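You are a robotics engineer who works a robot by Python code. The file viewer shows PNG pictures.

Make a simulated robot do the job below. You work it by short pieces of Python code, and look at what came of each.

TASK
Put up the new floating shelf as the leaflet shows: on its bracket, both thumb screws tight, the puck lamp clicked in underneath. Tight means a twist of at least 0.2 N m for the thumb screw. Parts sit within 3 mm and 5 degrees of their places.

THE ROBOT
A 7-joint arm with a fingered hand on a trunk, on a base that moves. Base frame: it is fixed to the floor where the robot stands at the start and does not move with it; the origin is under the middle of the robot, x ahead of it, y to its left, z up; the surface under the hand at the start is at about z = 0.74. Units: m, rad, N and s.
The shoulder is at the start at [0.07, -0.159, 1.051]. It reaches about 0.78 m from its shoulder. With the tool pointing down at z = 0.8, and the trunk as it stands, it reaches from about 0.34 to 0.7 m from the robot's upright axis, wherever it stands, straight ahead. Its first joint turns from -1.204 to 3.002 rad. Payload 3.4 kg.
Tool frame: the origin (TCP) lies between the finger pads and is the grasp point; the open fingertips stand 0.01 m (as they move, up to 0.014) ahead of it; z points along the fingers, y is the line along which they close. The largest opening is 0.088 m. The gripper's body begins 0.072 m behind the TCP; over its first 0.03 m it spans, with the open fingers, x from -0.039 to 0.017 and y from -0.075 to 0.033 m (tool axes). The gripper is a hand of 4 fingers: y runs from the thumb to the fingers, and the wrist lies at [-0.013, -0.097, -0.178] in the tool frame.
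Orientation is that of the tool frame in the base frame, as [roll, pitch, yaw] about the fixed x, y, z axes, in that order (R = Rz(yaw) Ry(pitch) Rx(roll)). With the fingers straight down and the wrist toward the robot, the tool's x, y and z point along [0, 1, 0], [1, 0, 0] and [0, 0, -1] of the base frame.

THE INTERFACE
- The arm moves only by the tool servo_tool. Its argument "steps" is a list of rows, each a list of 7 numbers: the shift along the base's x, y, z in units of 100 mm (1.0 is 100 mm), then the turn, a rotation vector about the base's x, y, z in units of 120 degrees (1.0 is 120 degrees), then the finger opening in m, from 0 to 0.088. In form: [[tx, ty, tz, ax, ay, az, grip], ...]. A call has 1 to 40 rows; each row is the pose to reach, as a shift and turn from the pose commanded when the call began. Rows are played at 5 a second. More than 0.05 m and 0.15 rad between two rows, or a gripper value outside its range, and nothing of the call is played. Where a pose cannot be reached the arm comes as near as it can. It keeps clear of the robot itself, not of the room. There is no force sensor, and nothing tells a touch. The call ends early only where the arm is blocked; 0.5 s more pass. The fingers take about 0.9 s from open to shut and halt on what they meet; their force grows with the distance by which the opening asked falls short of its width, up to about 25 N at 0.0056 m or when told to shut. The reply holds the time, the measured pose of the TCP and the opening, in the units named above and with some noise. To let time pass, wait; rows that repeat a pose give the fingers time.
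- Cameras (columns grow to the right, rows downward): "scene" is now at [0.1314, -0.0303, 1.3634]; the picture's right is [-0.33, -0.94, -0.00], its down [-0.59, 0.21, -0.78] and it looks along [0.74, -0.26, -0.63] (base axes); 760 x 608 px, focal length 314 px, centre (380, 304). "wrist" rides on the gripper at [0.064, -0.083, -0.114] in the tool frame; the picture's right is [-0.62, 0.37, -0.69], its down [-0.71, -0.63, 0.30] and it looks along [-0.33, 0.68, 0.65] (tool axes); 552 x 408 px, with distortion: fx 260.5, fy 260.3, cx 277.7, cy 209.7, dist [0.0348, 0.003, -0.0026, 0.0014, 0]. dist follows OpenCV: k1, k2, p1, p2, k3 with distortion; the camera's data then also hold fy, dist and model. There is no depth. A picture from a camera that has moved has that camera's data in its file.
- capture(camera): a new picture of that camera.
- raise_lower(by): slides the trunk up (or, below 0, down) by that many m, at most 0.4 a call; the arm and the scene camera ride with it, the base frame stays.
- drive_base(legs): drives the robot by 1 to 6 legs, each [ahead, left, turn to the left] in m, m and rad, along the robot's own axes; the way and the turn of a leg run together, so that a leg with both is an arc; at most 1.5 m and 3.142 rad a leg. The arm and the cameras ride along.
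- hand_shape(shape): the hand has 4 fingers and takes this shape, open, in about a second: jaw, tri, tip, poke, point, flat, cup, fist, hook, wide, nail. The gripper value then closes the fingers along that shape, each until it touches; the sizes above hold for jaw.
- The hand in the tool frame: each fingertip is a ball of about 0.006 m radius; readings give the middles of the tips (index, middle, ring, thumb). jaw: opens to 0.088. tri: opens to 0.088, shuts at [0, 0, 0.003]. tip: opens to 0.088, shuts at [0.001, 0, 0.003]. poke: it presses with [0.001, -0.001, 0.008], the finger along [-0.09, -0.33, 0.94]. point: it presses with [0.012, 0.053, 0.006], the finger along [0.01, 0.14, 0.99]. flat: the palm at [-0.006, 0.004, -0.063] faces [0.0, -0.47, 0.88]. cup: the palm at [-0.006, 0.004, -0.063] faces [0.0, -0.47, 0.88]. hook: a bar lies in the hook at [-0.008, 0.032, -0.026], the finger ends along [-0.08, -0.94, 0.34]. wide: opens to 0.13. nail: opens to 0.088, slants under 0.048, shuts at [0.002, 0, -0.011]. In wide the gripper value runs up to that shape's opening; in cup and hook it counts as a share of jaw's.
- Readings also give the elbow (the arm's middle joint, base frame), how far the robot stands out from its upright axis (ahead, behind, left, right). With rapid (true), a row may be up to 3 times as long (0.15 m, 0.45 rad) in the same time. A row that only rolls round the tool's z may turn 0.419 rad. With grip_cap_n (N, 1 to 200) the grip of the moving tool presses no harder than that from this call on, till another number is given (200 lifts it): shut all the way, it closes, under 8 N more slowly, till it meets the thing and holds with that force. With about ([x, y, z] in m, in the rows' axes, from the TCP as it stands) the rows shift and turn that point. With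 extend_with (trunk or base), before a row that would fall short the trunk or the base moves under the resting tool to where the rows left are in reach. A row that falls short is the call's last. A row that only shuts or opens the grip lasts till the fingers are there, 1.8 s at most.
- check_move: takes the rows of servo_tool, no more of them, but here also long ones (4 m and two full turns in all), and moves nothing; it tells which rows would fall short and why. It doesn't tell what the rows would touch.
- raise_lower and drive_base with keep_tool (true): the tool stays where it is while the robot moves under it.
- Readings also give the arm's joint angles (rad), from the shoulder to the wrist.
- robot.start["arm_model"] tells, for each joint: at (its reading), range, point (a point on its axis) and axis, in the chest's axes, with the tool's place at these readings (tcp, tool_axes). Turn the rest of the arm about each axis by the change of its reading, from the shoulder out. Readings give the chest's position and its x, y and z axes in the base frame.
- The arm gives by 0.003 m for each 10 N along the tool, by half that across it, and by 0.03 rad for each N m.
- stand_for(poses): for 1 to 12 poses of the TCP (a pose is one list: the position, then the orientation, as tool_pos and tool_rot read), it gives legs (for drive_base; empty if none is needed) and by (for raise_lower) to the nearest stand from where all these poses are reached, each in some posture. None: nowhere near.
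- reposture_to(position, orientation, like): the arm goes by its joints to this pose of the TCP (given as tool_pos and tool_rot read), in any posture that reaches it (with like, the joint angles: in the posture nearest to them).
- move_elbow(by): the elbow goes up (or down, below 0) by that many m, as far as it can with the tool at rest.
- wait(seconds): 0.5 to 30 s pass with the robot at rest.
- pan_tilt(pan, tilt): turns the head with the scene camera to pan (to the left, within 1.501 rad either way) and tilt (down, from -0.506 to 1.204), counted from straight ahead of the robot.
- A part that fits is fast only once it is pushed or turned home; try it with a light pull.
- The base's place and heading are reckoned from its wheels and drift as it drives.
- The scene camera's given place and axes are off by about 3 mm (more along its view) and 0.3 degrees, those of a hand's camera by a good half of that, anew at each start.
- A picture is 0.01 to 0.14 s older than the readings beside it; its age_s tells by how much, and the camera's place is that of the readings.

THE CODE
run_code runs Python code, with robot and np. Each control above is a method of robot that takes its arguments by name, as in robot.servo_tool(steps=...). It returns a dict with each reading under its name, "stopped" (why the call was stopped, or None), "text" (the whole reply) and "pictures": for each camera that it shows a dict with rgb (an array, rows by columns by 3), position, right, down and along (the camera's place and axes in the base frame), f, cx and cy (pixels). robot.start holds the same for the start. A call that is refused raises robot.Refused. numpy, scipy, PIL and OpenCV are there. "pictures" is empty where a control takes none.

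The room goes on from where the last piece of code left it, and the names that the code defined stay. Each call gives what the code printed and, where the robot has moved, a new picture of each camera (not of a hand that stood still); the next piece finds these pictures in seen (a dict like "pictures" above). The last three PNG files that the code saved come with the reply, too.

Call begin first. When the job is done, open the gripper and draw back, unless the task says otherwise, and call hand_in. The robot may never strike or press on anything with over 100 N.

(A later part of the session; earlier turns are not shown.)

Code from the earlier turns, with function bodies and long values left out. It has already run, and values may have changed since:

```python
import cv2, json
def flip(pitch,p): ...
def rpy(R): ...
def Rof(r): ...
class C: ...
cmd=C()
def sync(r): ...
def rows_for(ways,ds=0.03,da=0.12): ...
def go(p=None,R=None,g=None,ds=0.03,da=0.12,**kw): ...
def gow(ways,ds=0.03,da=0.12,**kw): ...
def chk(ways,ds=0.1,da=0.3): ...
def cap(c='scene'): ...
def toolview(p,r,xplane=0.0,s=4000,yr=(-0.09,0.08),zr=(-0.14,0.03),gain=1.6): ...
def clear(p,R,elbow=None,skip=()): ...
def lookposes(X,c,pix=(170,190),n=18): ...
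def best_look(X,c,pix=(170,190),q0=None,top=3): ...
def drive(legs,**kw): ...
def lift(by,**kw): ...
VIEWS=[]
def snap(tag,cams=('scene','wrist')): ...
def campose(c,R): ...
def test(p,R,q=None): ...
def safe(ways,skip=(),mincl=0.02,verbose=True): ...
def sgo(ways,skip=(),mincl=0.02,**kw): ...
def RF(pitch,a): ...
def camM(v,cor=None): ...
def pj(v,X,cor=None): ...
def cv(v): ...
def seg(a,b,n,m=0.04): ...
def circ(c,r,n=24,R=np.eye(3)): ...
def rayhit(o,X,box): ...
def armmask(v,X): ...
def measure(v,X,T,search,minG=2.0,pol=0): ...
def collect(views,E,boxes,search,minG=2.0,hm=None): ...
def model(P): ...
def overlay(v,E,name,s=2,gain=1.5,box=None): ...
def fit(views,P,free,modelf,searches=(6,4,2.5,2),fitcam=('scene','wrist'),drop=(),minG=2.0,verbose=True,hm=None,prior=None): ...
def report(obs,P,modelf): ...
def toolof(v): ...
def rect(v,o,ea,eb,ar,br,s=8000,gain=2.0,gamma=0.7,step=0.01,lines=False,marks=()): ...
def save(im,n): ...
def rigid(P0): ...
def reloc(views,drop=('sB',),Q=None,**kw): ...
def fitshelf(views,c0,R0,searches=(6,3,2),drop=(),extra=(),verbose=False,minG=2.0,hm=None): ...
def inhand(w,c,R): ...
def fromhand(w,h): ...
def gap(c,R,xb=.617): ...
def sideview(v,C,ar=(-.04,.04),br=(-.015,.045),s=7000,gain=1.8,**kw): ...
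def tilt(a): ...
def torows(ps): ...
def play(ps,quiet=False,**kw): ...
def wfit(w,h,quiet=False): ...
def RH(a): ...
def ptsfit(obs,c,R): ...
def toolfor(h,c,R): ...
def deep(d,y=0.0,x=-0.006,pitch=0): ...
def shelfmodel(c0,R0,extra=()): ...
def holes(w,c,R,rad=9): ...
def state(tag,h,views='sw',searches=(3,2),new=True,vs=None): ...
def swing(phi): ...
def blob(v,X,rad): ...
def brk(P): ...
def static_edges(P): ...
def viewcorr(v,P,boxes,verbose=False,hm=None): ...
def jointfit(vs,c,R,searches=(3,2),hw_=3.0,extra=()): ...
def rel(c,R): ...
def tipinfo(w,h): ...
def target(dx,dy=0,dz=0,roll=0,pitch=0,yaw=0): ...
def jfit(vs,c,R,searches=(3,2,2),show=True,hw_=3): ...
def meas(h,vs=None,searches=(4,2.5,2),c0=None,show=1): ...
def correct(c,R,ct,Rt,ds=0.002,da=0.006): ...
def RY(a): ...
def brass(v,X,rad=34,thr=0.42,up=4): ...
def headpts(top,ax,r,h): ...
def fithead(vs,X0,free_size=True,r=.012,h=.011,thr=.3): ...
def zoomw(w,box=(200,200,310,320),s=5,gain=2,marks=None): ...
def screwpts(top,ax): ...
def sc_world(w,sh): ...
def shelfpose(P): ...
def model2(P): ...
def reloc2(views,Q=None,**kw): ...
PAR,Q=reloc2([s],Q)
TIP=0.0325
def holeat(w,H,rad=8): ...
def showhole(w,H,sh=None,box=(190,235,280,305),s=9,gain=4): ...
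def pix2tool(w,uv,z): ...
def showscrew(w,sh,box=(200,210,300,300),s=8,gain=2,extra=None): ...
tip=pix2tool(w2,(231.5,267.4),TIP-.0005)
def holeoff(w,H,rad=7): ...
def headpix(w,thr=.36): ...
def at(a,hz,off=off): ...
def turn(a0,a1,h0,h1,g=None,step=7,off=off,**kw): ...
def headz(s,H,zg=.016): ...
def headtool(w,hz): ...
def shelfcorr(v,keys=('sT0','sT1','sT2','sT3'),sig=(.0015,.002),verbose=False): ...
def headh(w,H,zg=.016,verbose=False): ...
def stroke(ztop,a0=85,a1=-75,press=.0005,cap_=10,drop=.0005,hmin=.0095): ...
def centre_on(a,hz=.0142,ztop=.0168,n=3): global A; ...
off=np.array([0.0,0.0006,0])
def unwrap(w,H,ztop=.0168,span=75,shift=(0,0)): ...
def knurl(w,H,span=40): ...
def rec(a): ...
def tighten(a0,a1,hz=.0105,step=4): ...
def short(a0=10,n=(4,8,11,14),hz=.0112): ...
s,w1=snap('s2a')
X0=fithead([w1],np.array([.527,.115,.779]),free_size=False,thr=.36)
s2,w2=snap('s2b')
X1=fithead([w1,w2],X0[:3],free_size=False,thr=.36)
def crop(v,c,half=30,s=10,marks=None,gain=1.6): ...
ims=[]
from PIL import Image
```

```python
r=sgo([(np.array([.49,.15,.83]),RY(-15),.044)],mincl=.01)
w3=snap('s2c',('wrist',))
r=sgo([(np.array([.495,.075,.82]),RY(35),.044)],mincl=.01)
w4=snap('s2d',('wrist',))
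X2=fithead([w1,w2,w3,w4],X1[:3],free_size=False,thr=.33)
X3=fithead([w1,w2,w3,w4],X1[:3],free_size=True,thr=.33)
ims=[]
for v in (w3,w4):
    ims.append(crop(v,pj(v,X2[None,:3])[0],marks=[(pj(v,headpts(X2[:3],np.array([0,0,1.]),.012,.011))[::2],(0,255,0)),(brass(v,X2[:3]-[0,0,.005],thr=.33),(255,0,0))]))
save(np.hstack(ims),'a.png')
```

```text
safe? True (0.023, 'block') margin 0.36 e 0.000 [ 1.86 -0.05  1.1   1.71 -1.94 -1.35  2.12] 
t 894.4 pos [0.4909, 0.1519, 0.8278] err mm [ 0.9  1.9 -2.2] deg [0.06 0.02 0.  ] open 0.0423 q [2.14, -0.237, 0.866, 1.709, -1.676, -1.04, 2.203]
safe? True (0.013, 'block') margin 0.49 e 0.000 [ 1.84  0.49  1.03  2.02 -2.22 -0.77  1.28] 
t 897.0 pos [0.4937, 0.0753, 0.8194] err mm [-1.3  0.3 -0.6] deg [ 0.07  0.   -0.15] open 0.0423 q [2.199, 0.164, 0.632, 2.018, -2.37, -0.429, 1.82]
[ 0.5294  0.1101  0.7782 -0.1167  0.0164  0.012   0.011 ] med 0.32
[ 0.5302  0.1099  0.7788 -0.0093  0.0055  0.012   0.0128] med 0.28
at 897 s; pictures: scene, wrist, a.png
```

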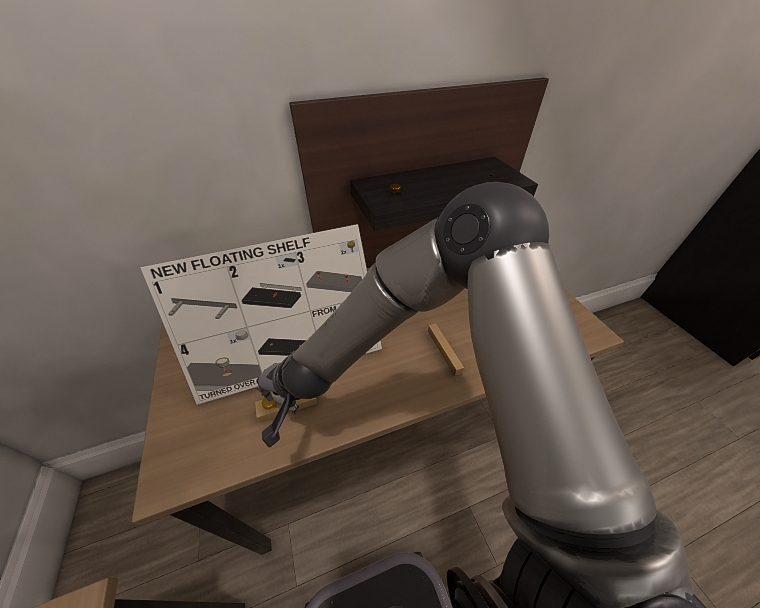

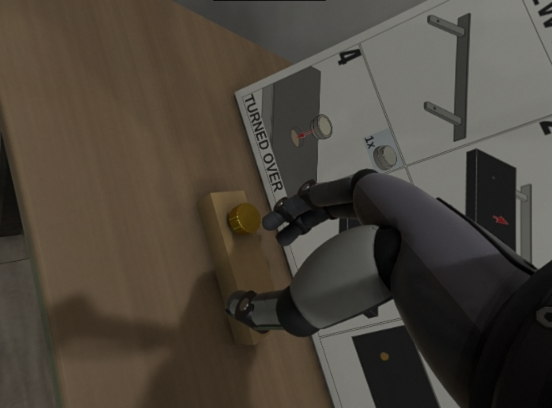

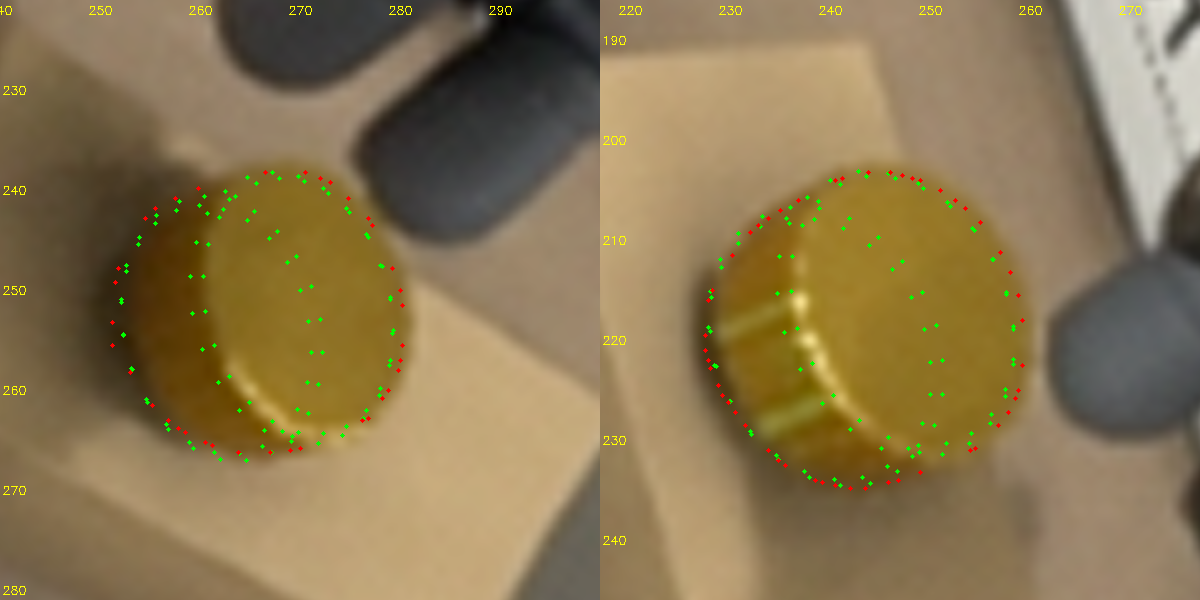

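```python
S2=np.array([.5302,.1099,.779]);R=RY(10)
go(np.array([.505,.09,.825]),R,g=.044,quiet=True)
r=go(S2+[0,0,.025]-R@off,R,ds=.01)
w=snap('s2e',('wrist',));p2,R2=toolof(w);print('head in tool',headtool(w,p2[2]-S2[2])*1000,p2)
r=go(S2+[0,0,.006]-R@off,R,ds=.004)
w=snap('s2f',('wrist',));p2,R2=toolof(w);print('head in tool',headtool(w,p2[2]-S2[2])*1000,p2)
save(crop(w,(262,262),45,8),'a.png')
```

```text
t 900.1 pos [0.529, 0.1098, 0.8034] err mm [-0.6  0.  -0.6] deg [-0.31  0.45 -0.19] open 0.0423 q [2.096, -0.049, 0.707, 1.784, -2.025, -0.689, 1.957]
head in tool [-0.2132  0.0552] [0.5301 0.1104 0.8034]
t 902.0 pos [0.5302, 0.11, 0.7853] err mm [0.6 0.2 0.3] deg [-0.3   0.39 -0.08] open 0.0423 q [2.046, -0.065, 0.688, 1.758, -2.08, -0.691, 1.998]
head in tool [-0.5496 -0.4089] [0.53   0.1107 0.7857]
at 902 s; pictures: scene, wrist, a.png
```

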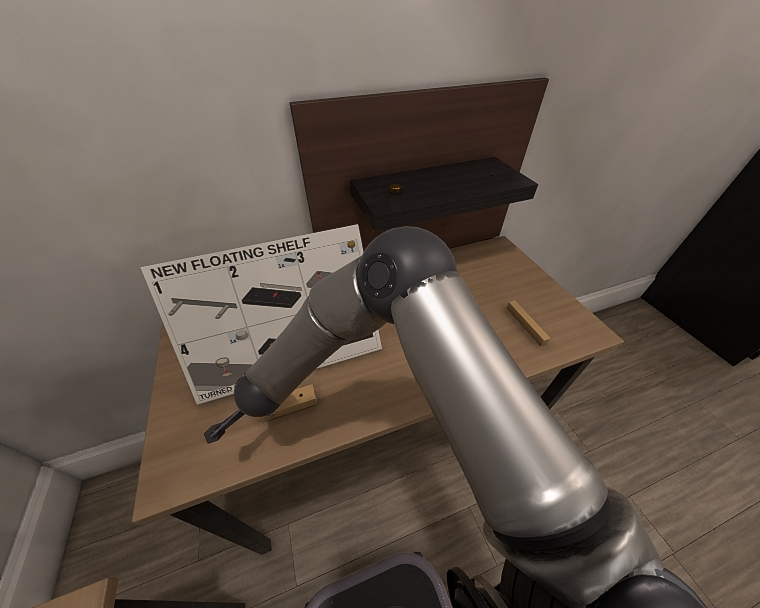

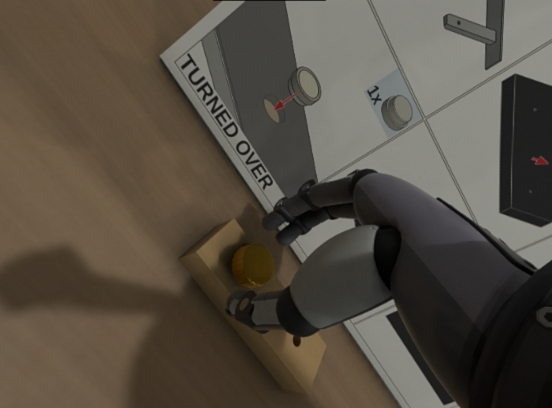

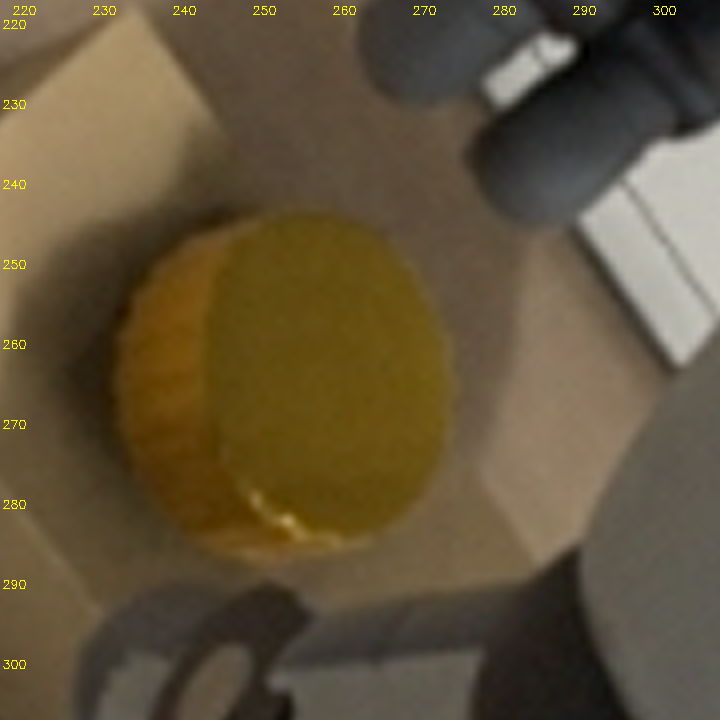

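```python
P=S2+[0,0,-.002]-R@off+R@np.array([-.0003,-.0005,0])
r=go(P,R,ds=.003)
go(g=.036,quiet=True);go(g=.028,grip_cap_n=10,quiet=True);go(g=0.0,quiet=True);r=go(g=0.0)
w=snap('s2g',('wrist',));print(w['r']['fingertips'],toolof(w)[0])
save(crop(w,(262,262),45,8),'a.png')
```

```text
t 903.6 pos [0.5302, 0.1102, 0.7764] err mm [ 1.   0.8 -0.6] deg [-0.3   0.39 -0.19] open 0.0423 q [2.023, -0.07, 0.681, 1.747, -2.107, -0.693, 2.018]
t 908.1 pos [0.5304, 0.1102, 0.7763] err mm [ 1.2  0.8 -0.7] deg [-0.24  0.4  -0.19] open 0.0186 q [2.023, -0.07, 0.681, 1.747, -2.107, -0.693, 2.016]
[[0.0071, 0.0156, 0.0041], [-0.0064, 0.0153, 0.0028], [-0.0212, -0.0043, -0.055], [-0.0001, -0.0162, 0.0019]] [0.5291 0.1094 0.7776]
at 909 s; pictures: scene, wrist, a.png
```

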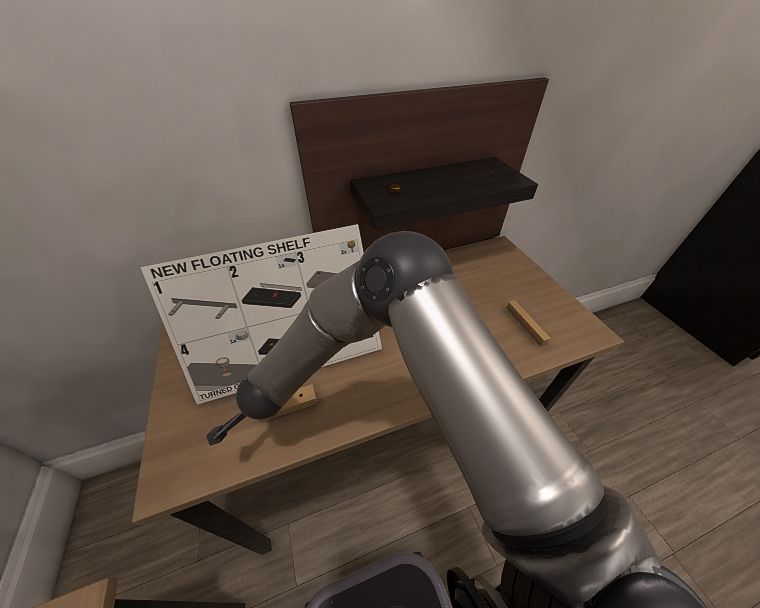

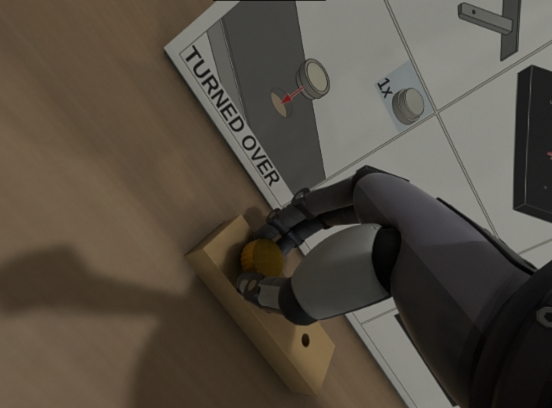

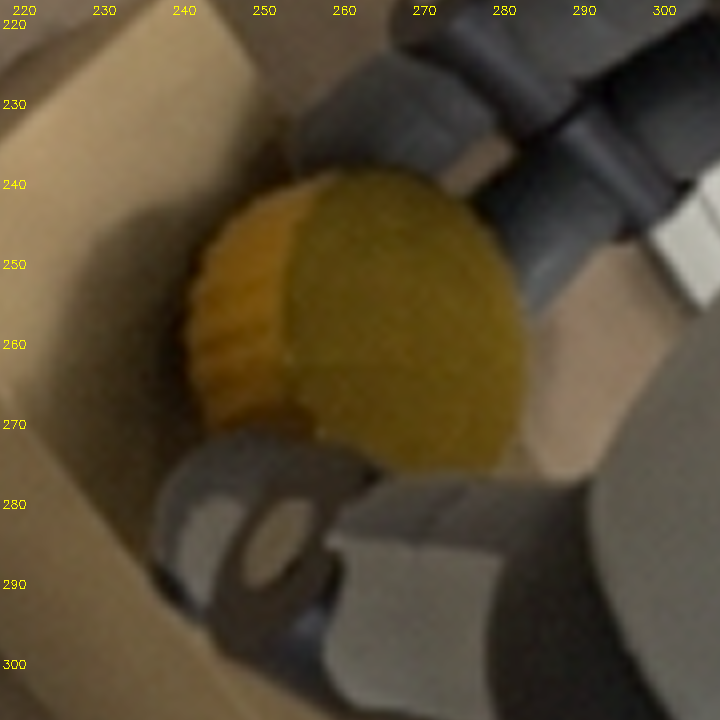

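```python
r=go(cmd.p+[0,0,.012],ds=.002);wa=snap('s2h',('wrist',))
r=go(cmd.p+[0,0,.022],ds=.003);wb=snap('s2i',('wrist',))
r=go(cmd.p+[-.02,0,.04],ds=.01);w=snap('s2j',('wrist',));print(w['r']['fingertips'])
save(np.hstack([crop(x,(255,262),40,6) for x in (wa,wb,w)]),'a.png')
```

```text
t 910.2 pos [0.5298, 0.109, 0.7879] err mm [ 0.6 -0.4 -1.1] deg [-0.24  0.4  -0.08] open 0.0186 q [2.056, -0.061, 0.689, 1.765, -2.073, -0.689, 1.993]
t 912.8 pos [0.53, 0.1103, 0.8105] err mm [ 0.8  0.9 -0.5] deg [-0.24  0.4  -0.08] open 0.0191 q [2.119, -0.045, 0.71, 1.791, -2.002, -0.686, 1.943]
t 914.8 pos [0.5096, 0.11, 0.8488] err mm [ 0.4  0.6 -2.2] deg [-0.24  0.4  -0.08] open 0.0191 q [2.244, -0.009, 0.763, 1.897, -1.906, -0.71, 1.908]
[[0.0076, 0.0153, 0.0027], [-0.0064, 0.0153, 0.0028], [-0.0211, -0.0041, -0.0552], [-0.0006, -0.0167, 0.0024]]
at 915 s; pictures: scene, wrist, a.png
```

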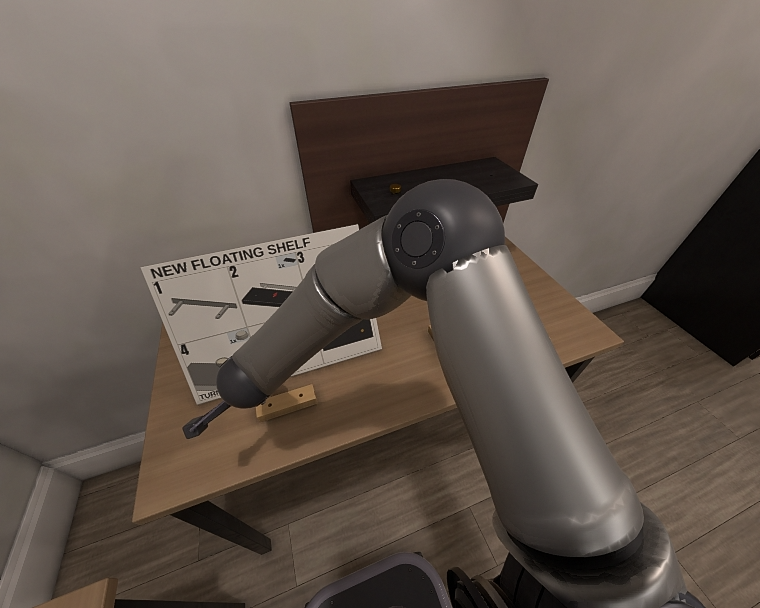

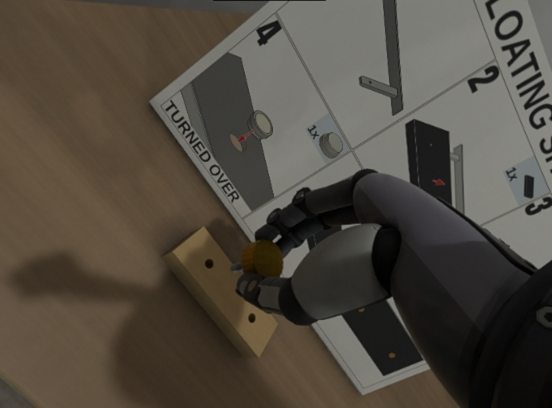

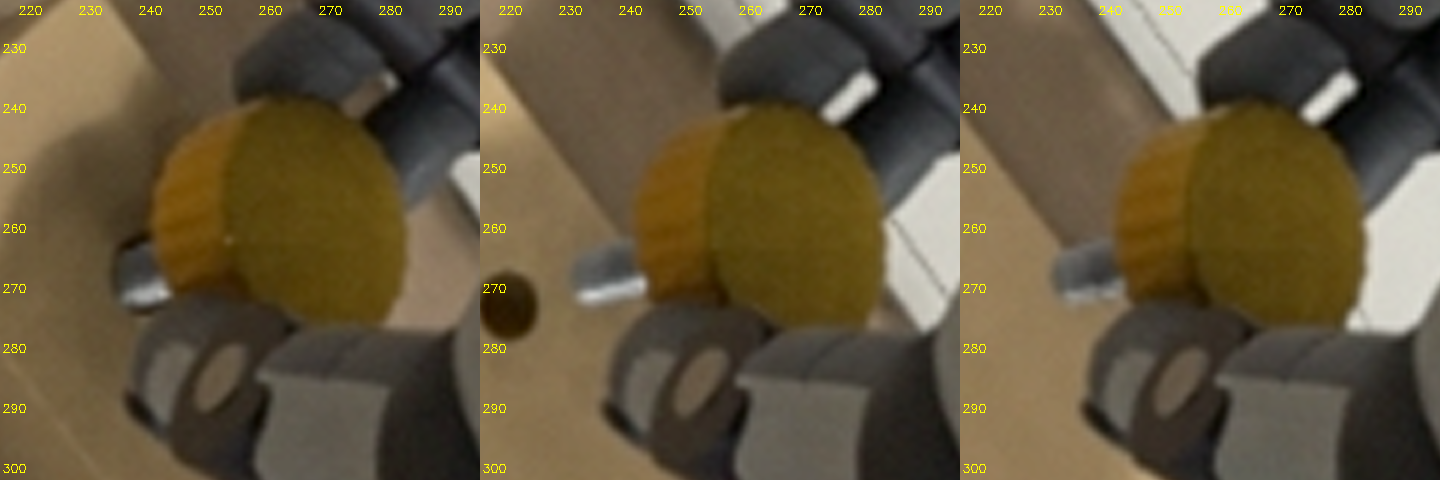

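```python
wS2=w
r=sgo([(np.array([.49,.10,.90]),RY(10),0.),(np.array([.47,.0,.99]),RY(30),0.)],mincl=.005)
r=lift(.14)
r=sgo([(np.array([.50,-.15,1.12]),RY(45),0.)])
r=drive([[0,-0.38,0]])
s,w=snap('r0')
print(TIP,tip)
```

```text
safe? True (0.036, 'leaf') margin 0.30 e 0.000 [ 2.14  0.87  1.31  2.22 -1.67 -1.06  0.92] 
t 917.4 pos [0.4716, -0.0004, 0.9894] err mm [ 1.6 -0.4 -0.6] deg [-0.02  0.03  0.09] open 0.0191 q [2.656, 0.618, 0.742, 2.211, -1.426, -0.63, 0.906]
stopped: None | time=919.5 | tool_pos=[0.4704, 0.0008, 1.1269] | tool_rot=[-3.138, 0.002, 2.095] | opening=0.0183 | joint angles=[2.653, 0.621, 0.749, 2.211, -1.428, -0.637, 0.908] | elbow=[0.2413, -0.2858, 1.4168] | robot x, y, heading=[0.0357, 0.0217, 0.006] | trunk travel left (down, up)=[-0.837, 0.003]
safe? True (0.112, 'leaf2') margin 0.31 e 0.000 [ 2.03  1.3   1.33  2.02 -1.33 -1.06 -0.06] 
t 921.4 pos [0.4989, -0.15, 1.1205] err mm [-1.1  0.   0.5] deg [ 0.02  0.15 -0.13] open 0.0181 q [2.62, 1.157, 0.648, 2.025, -1.122, -0.852, -0.147]
stopped: None | time=924.1 | tool_pos=[0.4997, -0.5327, 1.1207] | tool_rot=[3.141, -0.006, 2.348] | opening=0.0167 | joint angles=[2.62, 1.157, 0.648, 2.025, -1.124, -0.853, -0.147] | elbow=[0.196, -0.7663, 1.3096] | robot x, y, heading=[0.042, -0.3586, -0.001] | trunk travel left (down, up)=[-0.835, 0.005]
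0.0325 [0.0016 0.     0.032 ]
at 925 s; pictures: scene, wrist
```

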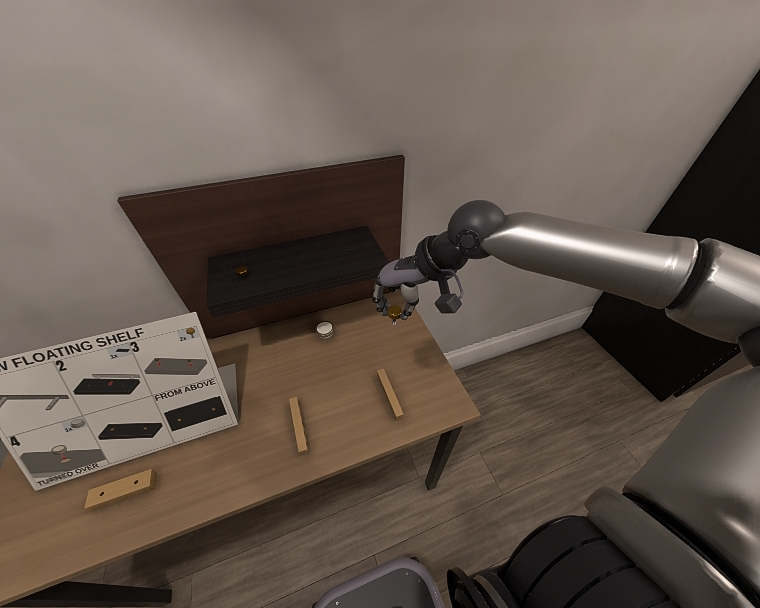

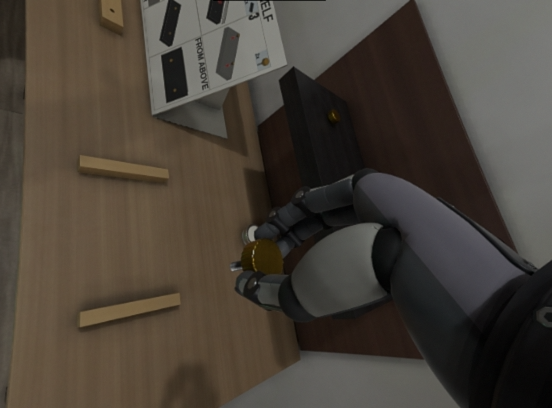

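```python
print(w['r']['fingertips'],w['r']['opening'])
PAR,Q=reloc2([s],Q);print(Q)
r=drive([[0.214,0,0]])
s,w=snap('r1');PAR,Q=reloc2([s],Q);print(Q)
cM,RM=shelfpose(PAR);HL=cM+RM@[-.01,.13,.019];HRt=cM+RM@[-.01,-.13,.019];print(cM,HL,HRt)
print(w['r']['fingertips'],w['r']['opening'])
save(np.hstack([crop(x,(255,262),40,8) for x in (wS2,w)]),'a.png')
```

```text
[[0.0081, 0.0144, 0.0032], [-0.0078, 0.0154, 0.0038], [-0.0211, -0.0041, -0.0552], [0.0003, -0.0161, 0.0033]] 0.0167
search 6 n 276 med|r| 0.137
search 4 n 266 med|r| 0.108
search 2.5 n 271 med|r| 0.109
{'dx': (-0.0009, 0.0002), 'dy': (-0.012, 0.0001), 'dz': (-0.0009, 0.0002), 'dpsi': (-0.009, 0.0004)}
{'dx': np.float64(-0.000897107183920131), 'dy': np.float64(-0.012014658372156671), 'dz': np.float64(-0.0008598799257148755), 'dpsi': np.float64(-0.008973070090329435)}
stopped: None | time=926.7 | tool_pos=[0.717, -0.5311, 1.1205] | tool_rot=[-3.141, -0.004, 2.354] | opening=0.0174 | joint angles=[2.62, 1.157, 0.648, 2.025, -1.122, -0.853, -0.147] | elbow=[0.4121, -0.7683, 1.312] | robot x, y, heading=[0.2558, -0.3612, -0.002] | trunk travel left (down, up)=[-0.835, 0.005]
search 6 n 239 med|r| 0.210
search 4 n 228 med|r| 0.192
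search 2.5 n 229 med|r| 0.211
{'dx': (0.0019, 0.0002), 'dy': (-0.0126, 0.0001), 'dz': (-0.0004, 0.0002), 'dpsi': (-0.0109, 0.0005)}
{'dx': np.float64(0.0018536373134749535), 'dy': np.float64(-0.01257365810434089), 'dz': np.float64(-0.0003603486129304117), 'dpsi': np.float64(-0.010880971478864722)}
[ 0.8247 -0.4042  1.0096] [ 0.8139 -0.2743  1.0286] [ 0.8155 -0.5343  1.0286]
[[0.0081, 0.0144, 0.0032], [-0.0078, 0.0154, 0.0038], [-0.0211, -0.0041, -0.0552], [0.0004, -0.0158, 0.0024]] 0.0161
at 927 s; pictures: scene, wrist, a.png
```

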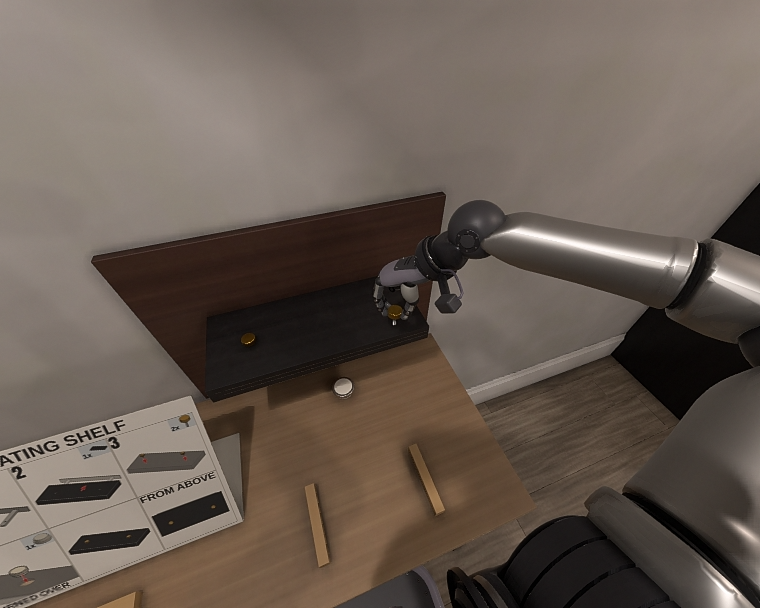

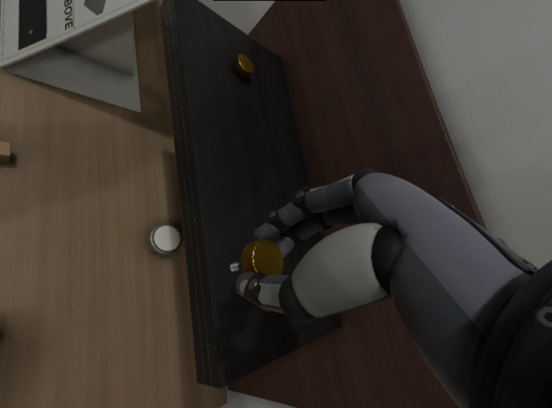

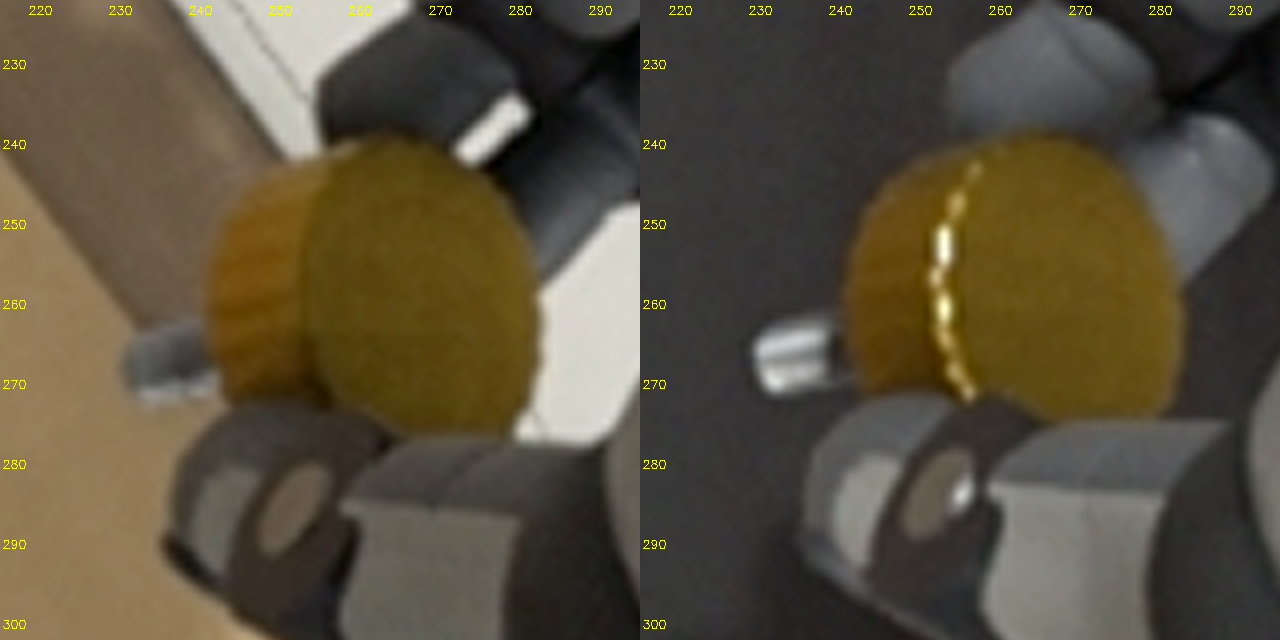

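```python
H_=HRt.copy();R=RY(70)
r=sgo([(H_+[-.01,0,.085],R,0.)],skip=('shelf',),mincl=.015)
tipuv=(232.3,266.6)
w=snap('r2',('wrist',));tip=pix2tool(w,tipuv,TIP-.0005);print(tip*1000)
r=go(H_+[0,0,TIP+.022]-R@np.array([tip[0],tip[1],0]),R,ds=.01)
s,w=snap('r3');ho,uv=holeoff(w,H_);print('hole in tool',ho*1000,uv,'tip',tip*1000)
save(showhole(w,H_),'a.png')
```

```text
safe? True (0.054, 'panel') margin 0.78 e 0.000 [ 2.01  0.91  1.17  1.39 -0.81 -1.14 -0.91] 
t 929.3 pos [0.8065, -0.5327, 1.114] err mm [1.  1.6 0.4] deg [ 0.07  0.1  -0.03] open 0.0195 q [2.155, 0.859, 0.934, 1.391, -0.644, -1.072, -0.99]
[ 1.3949  0.8541 32.    ]
t 931.2 pos [0.8167, -0.5352, 1.0845] err mm [0.2 0.3 1.4] deg [ 0.03 -0.01 -0.03] open 0.0197 q [2.08, 0.838, 0.929, 1.351, -0.632, -1.028, -1.045]
hole in tool [ 2.8666 -0.8917 54.5   ] [211.3107 272.3226] tip [ 1.3949  0.8541 32.    ]
at 932 s; pictures: scene, wrist, a.png
```

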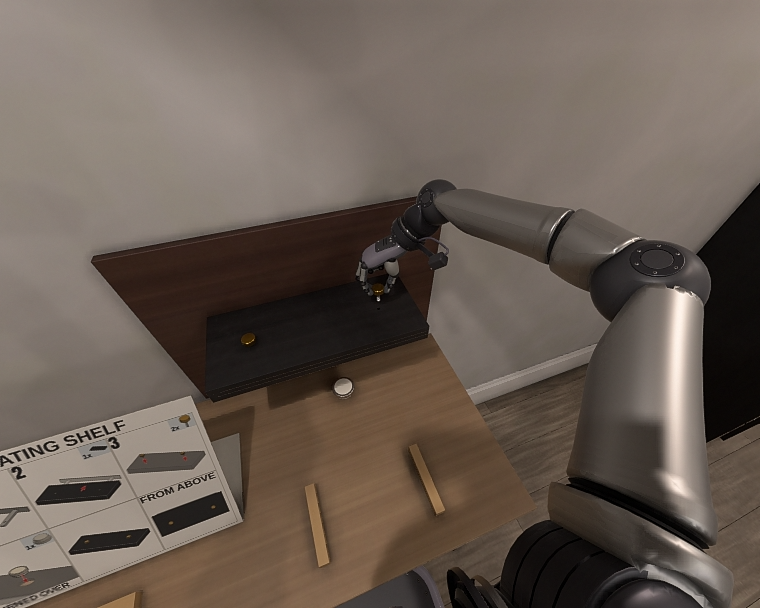

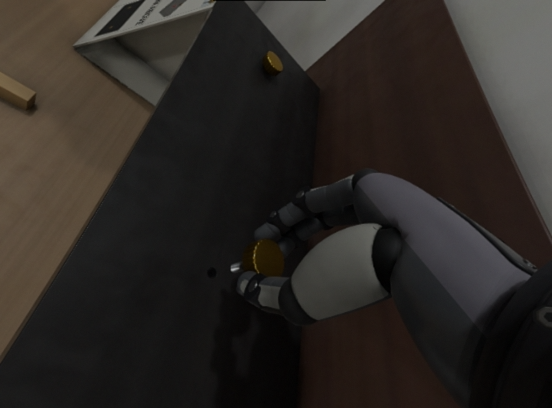

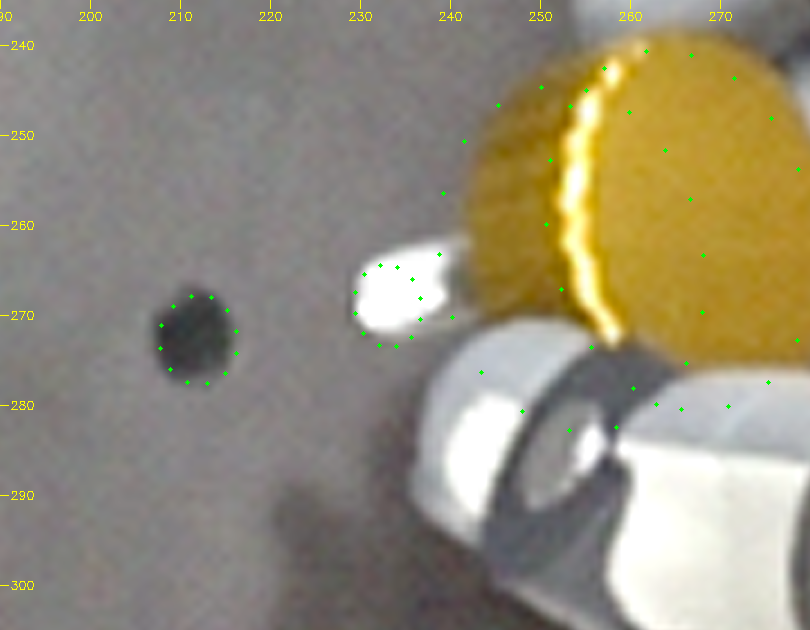

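```python
L=[(v['id'],v['tag'],round(v['r']['time']),np.round(v['r']['tool_pos'],3).tolist()) for v in VIEWS if v['cam']=='wrist' and 1.04<v['r']['tool_pos'][2]<1.1 and v['r']['tool_pos'][0]>.79 and v['r']['opening']<.025]
print(L[:12])
v0=VIEWS[L[0][0]];v1=VIEWS[L[1][0]]
save(np.hstack([crop(x,(232,267),25,9,gain=1.8,marks=[(np.array([231.5,267.4]),(255,0,0))]) for x in (v0,v1,w)]),'a.png')
```

```text
[(180, 't1', 402, [0.815, -0.265, 1.083]), (182, 't2', 406, [0.815, -0.268, 1.083]), (183, 't3', 408, [0.815, -0.269, 1.072]), (184, 't4', 411, [0.816, -0.268, 1.065]), (185, 't4', 412, [0.816, -0.268, 1.061]), (186, 't4', 414, [0.816, -0.268, 1.058]), (187, 't5', 416, [0.816, -0.27, 1.052]), (188, 't5', 417, [0.815, -0.269, 1.049]), (189, 't5', 418, [0.815, -0.269, 1.047]), (190, 't5', 419, [0.815, -0.269, 1.045]), (191, 't5', 420, [0.815, -0.269, 1.045]), (192, 't5', 422, [0.815, -0.268, 1.046])]
at 932 s; pictures: a.png
```

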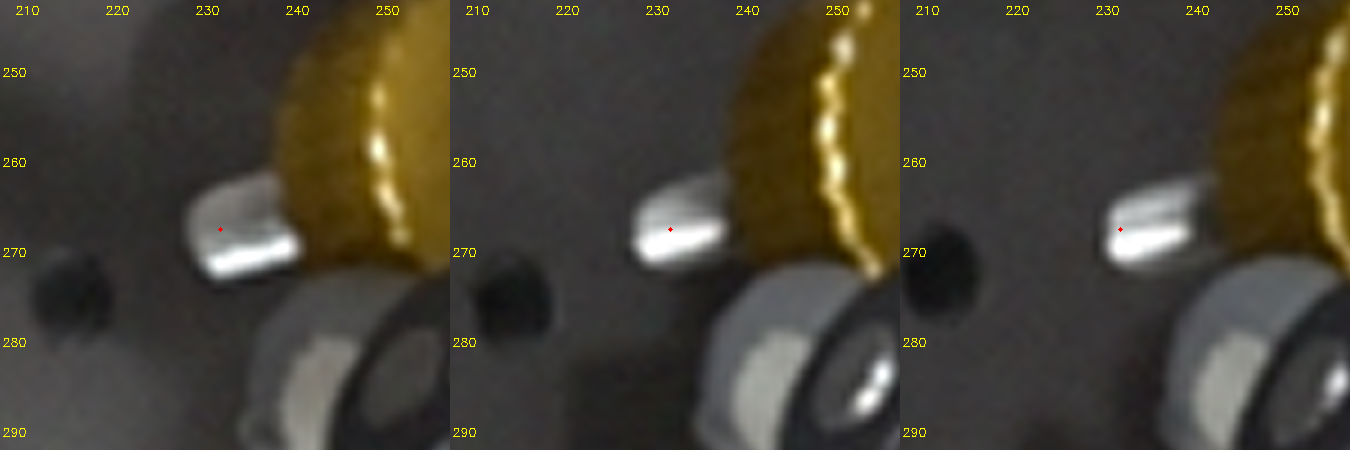

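```python
tipuv=(233.6,267.0);TIP2=.0302
tip=pix2tool(w,tipuv,TIP2-.0005);print('tip',tip*1000)
ims=[]
for h in (.016,.010,.006):
    d=R@np.r_[(ho-tip)[:2],0]
    p=cmd.p+d*0.9;p[2]=H_[2]+TIP2+h
    r=go(p,R,ds=.003,quiet=True);w=snap('r4',('wrist',));ho,uv=holeoff(w,H_,6);print(h,'hole-tip',((ho-tip)*1000).round(2),uv,np.round(toolof(w)[0],4),w['r']['opening'])
    ims.append(crop(w,(228,268),22,10,gain=3,marks=[(np.array(tipuv),(255,0,0)),(uv,(0,255,0))]))
save(np.hstack(ims),'a.png')
```

```text
tip [ 1.4782 -0.0324 29.7   ]
0.016 hole-tip [ 0.54 -0.55 16.5 ] [218.7622 270.9577] [ 0.816  -0.5337  1.0768] 0.0197
0.01 hole-tip [-0.74 -0.16 10.5 ] [225.1871 270.37  ] [ 0.8153 -0.534   1.0697] 0.0193
0.006 hole-tip [ 0.99 -0.21  6.5 ] [226.7743 267.8681] [ 0.8166 -0.5344  1.0652] 0.019
at 936 s; pictures: scene, wrist, a.png
```

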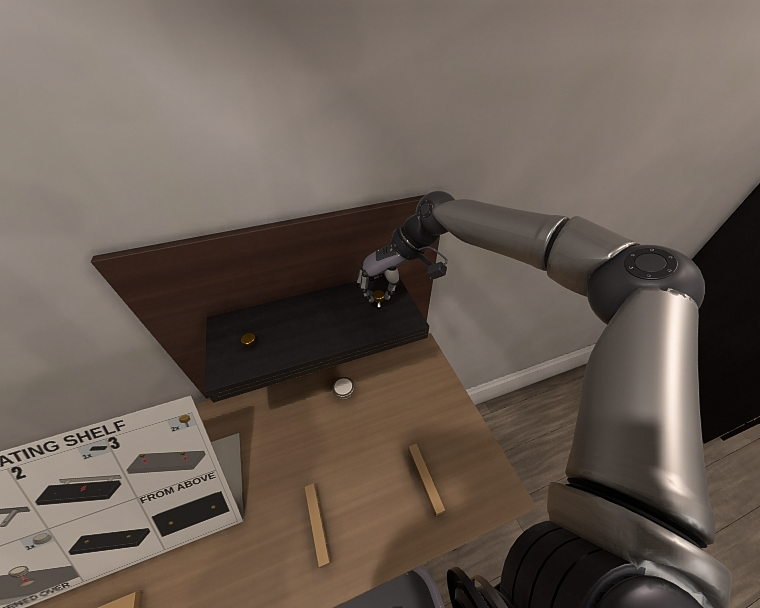

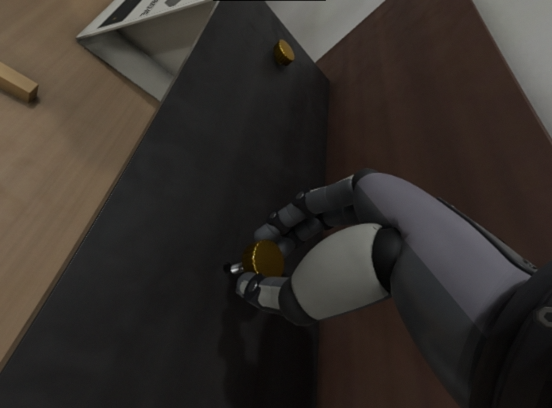

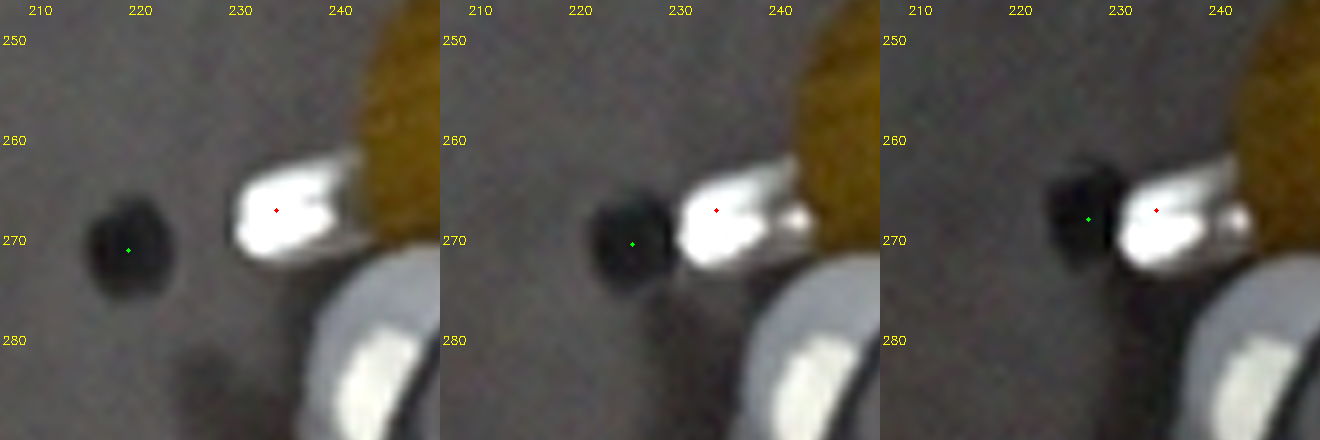

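```python
p=cmd.p+R@np.array([.0009,.0002,0]);ims=[]
for h in (.005,.002,-.001):
    p[2]=H_[2]+TIP2+h
    r=go(p.copy(),R,ds=.001,quiet=True);w=snap('r5',('wrist',));print(h,np.round(toolof(w)[0],4),cmd.p.round(4),w['r']['opening'])
    ims.append(crop(w,(230,268),22,10,gain=3,marks=[(np.array(tipuv),(255,0,0))]))
save(np.hstack(ims),'a.png')
```

```text
0.005 [ 0.8162 -0.5341  1.0657] [ 0.8142 -0.536   1.0638] 0.019
0.002 [ 0.8162 -0.535   1.0622] [ 0.8142 -0.536   1.0608] 0.019
-0.001 [ 0.815  -0.5349  1.0584] [ 0.8142 -0.536   1.0578] 0.019
at 940 s; pictures: scene, wrist, a.png
```

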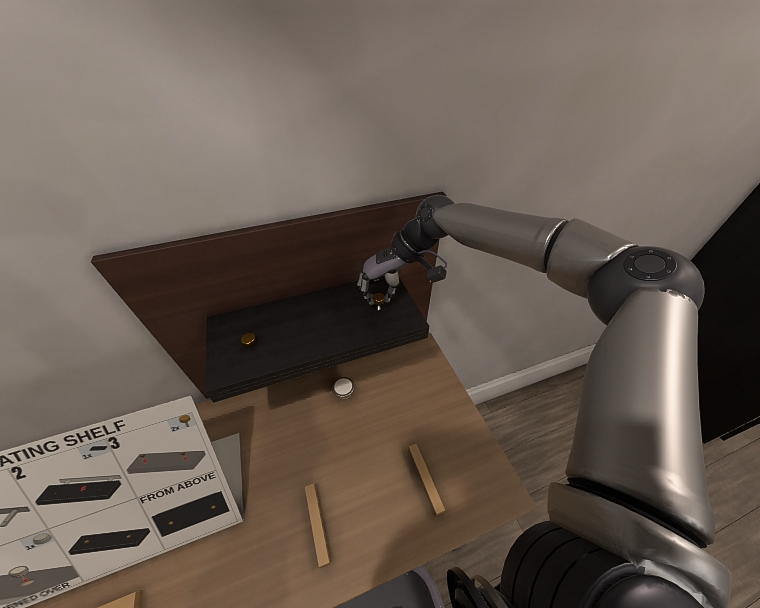

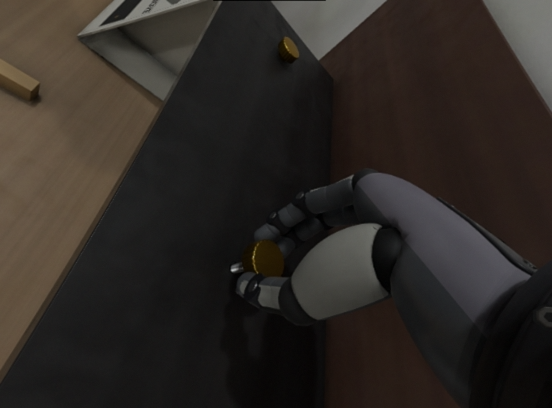

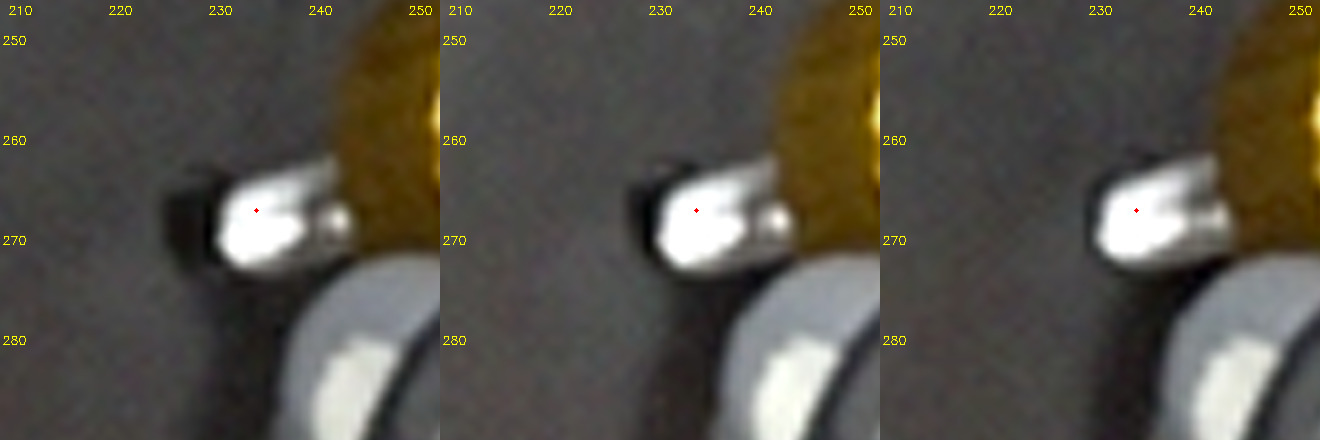

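```python
p=cmd.p+R@np.array([.0002,.0003,0]);ims=[]
for hz in (.026,.022,.018):
    p[2]=H_[2]+hz
    r=go(p.copy(),R,ds=.001,quiet=True);w=snap('r6',('wrist',));print(hz,np.round(toolof(w)[0],4),cmd.p.round(4),w['r']['opening'],w['r']['fingertips'][3])
    ims.append(crop(w,(250,262),34,7,gain=2.5,marks=[(np.array(tipuv),(255,0,0))]))
    if toolof(w)[0][2]-cmd.p[2]>.003: break
save(np.hstack(ims),'a.png')
```

```text
0.026 [ 0.816  -0.5339  1.0575] [ 0.8142 -0.5357  1.0546] 0.019 [0.0011, -0.0157, 0.0015]
0.022 [ 0.8156 -0.5341  1.0514] [ 0.8142 -0.5357  1.0506] 0.019 [0.0011, -0.0157, 0.0015]
0.018 [ 0.8156 -0.5344  1.0486] [ 0.8142 -0.5357  1.0466] 0.019 [0.0011, -0.0157, 0.0015]
at 945 s; pictures: scene, wrist, a.png
```

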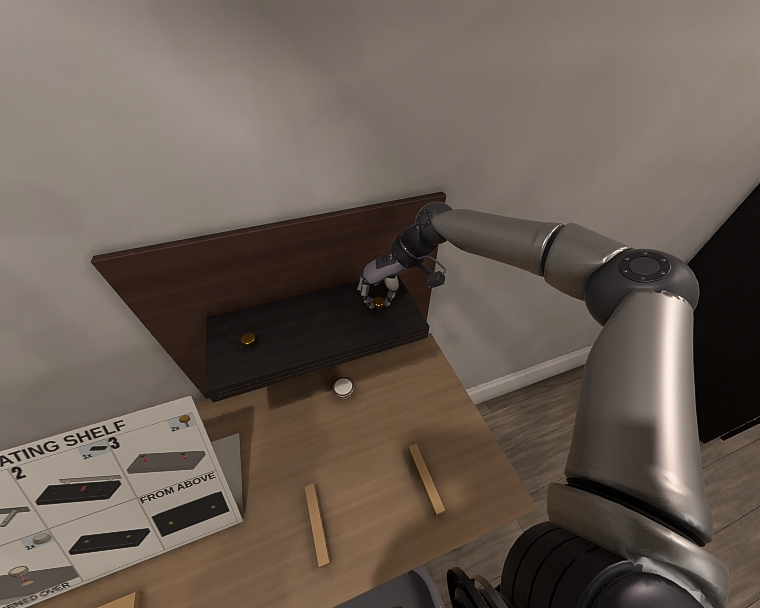

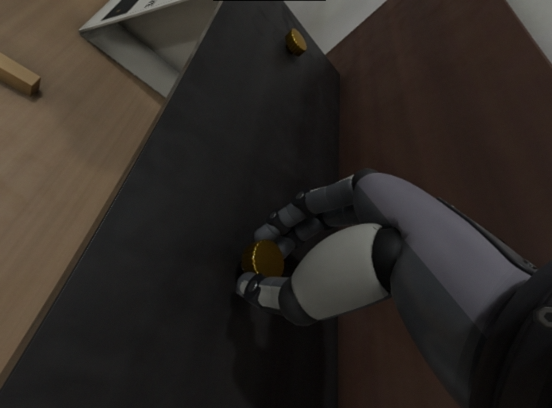

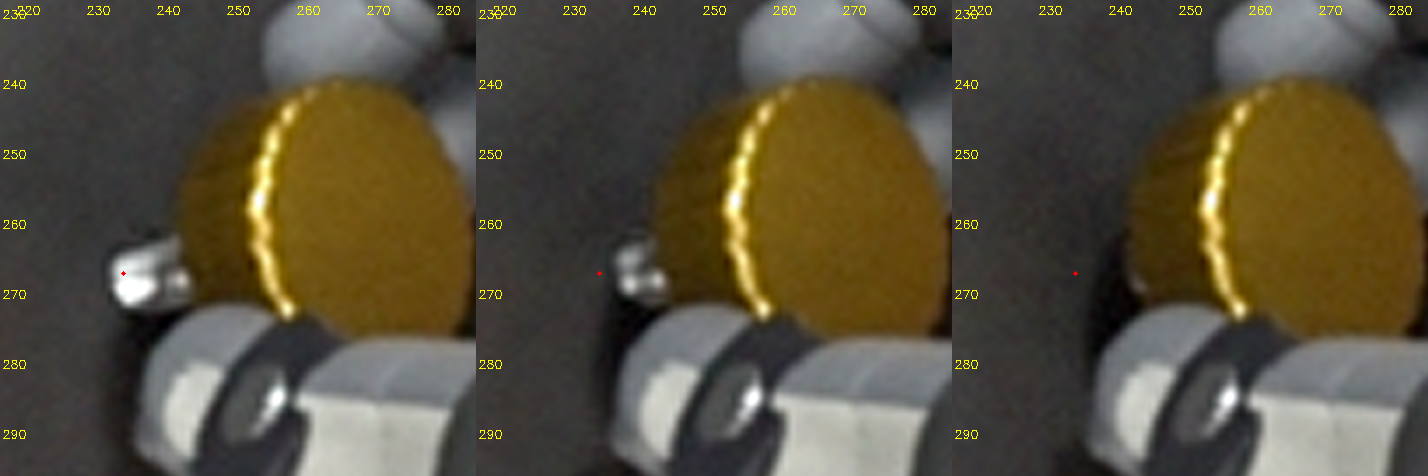

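```python
ims=[]
for hz in (.016,.0145):
    p[2]=H_[2]+hz
    r=go(p.copy(),R,ds=.001,quiet=True);w=snap('r7',('wrist',));u=shelfcorr(w,verbose=True);p2,R2=toolof(u);print(hz,'tool z %.4f'%(p2[2]-H_[2]),np.round(p2,4),cmd.p.round(4),w['r']['opening'],w['r']['fingertips'][3],headh(w,H_,.02)*1000)
    ims.append(crop(w,(255,262),34,7,gain=2.5,marks=[(np.array(tipuv),(255,0,0))]))
save(np.hstack(ims),'a.png');print(H_)
```

```text
[('sT0', 79), ('sT2', 66), ('sT3', 32)] [ 1.7 -0.7 -0.5] [-0.    0.01  0.04] med 0.08
0.016 tool z 0.0165 [ 0.8162 -0.5344  1.0451] [ 0.8142 -0.5357  1.0446] 0.0187 [0.0011, -0.0157, 0.0015] [20.3741 -0.5913]
[('sT0', 79), ('sT2', 66), ('sT3', 32)] [ 1.7 -1.4 -0.5] [0.02 0.01 0.04] med 0.08
0.0145 tool z 0.0163 [ 0.8158 -0.5352  1.0449] [ 0.8142 -0.5357  1.0431] 0.0184 [0.0, -0.0152, 0.0029] [20.2574 -0.0933]
[ 0.8155 -0.5343  1.0286]
at 948 s; pictures: scene, wrist, a.png
```

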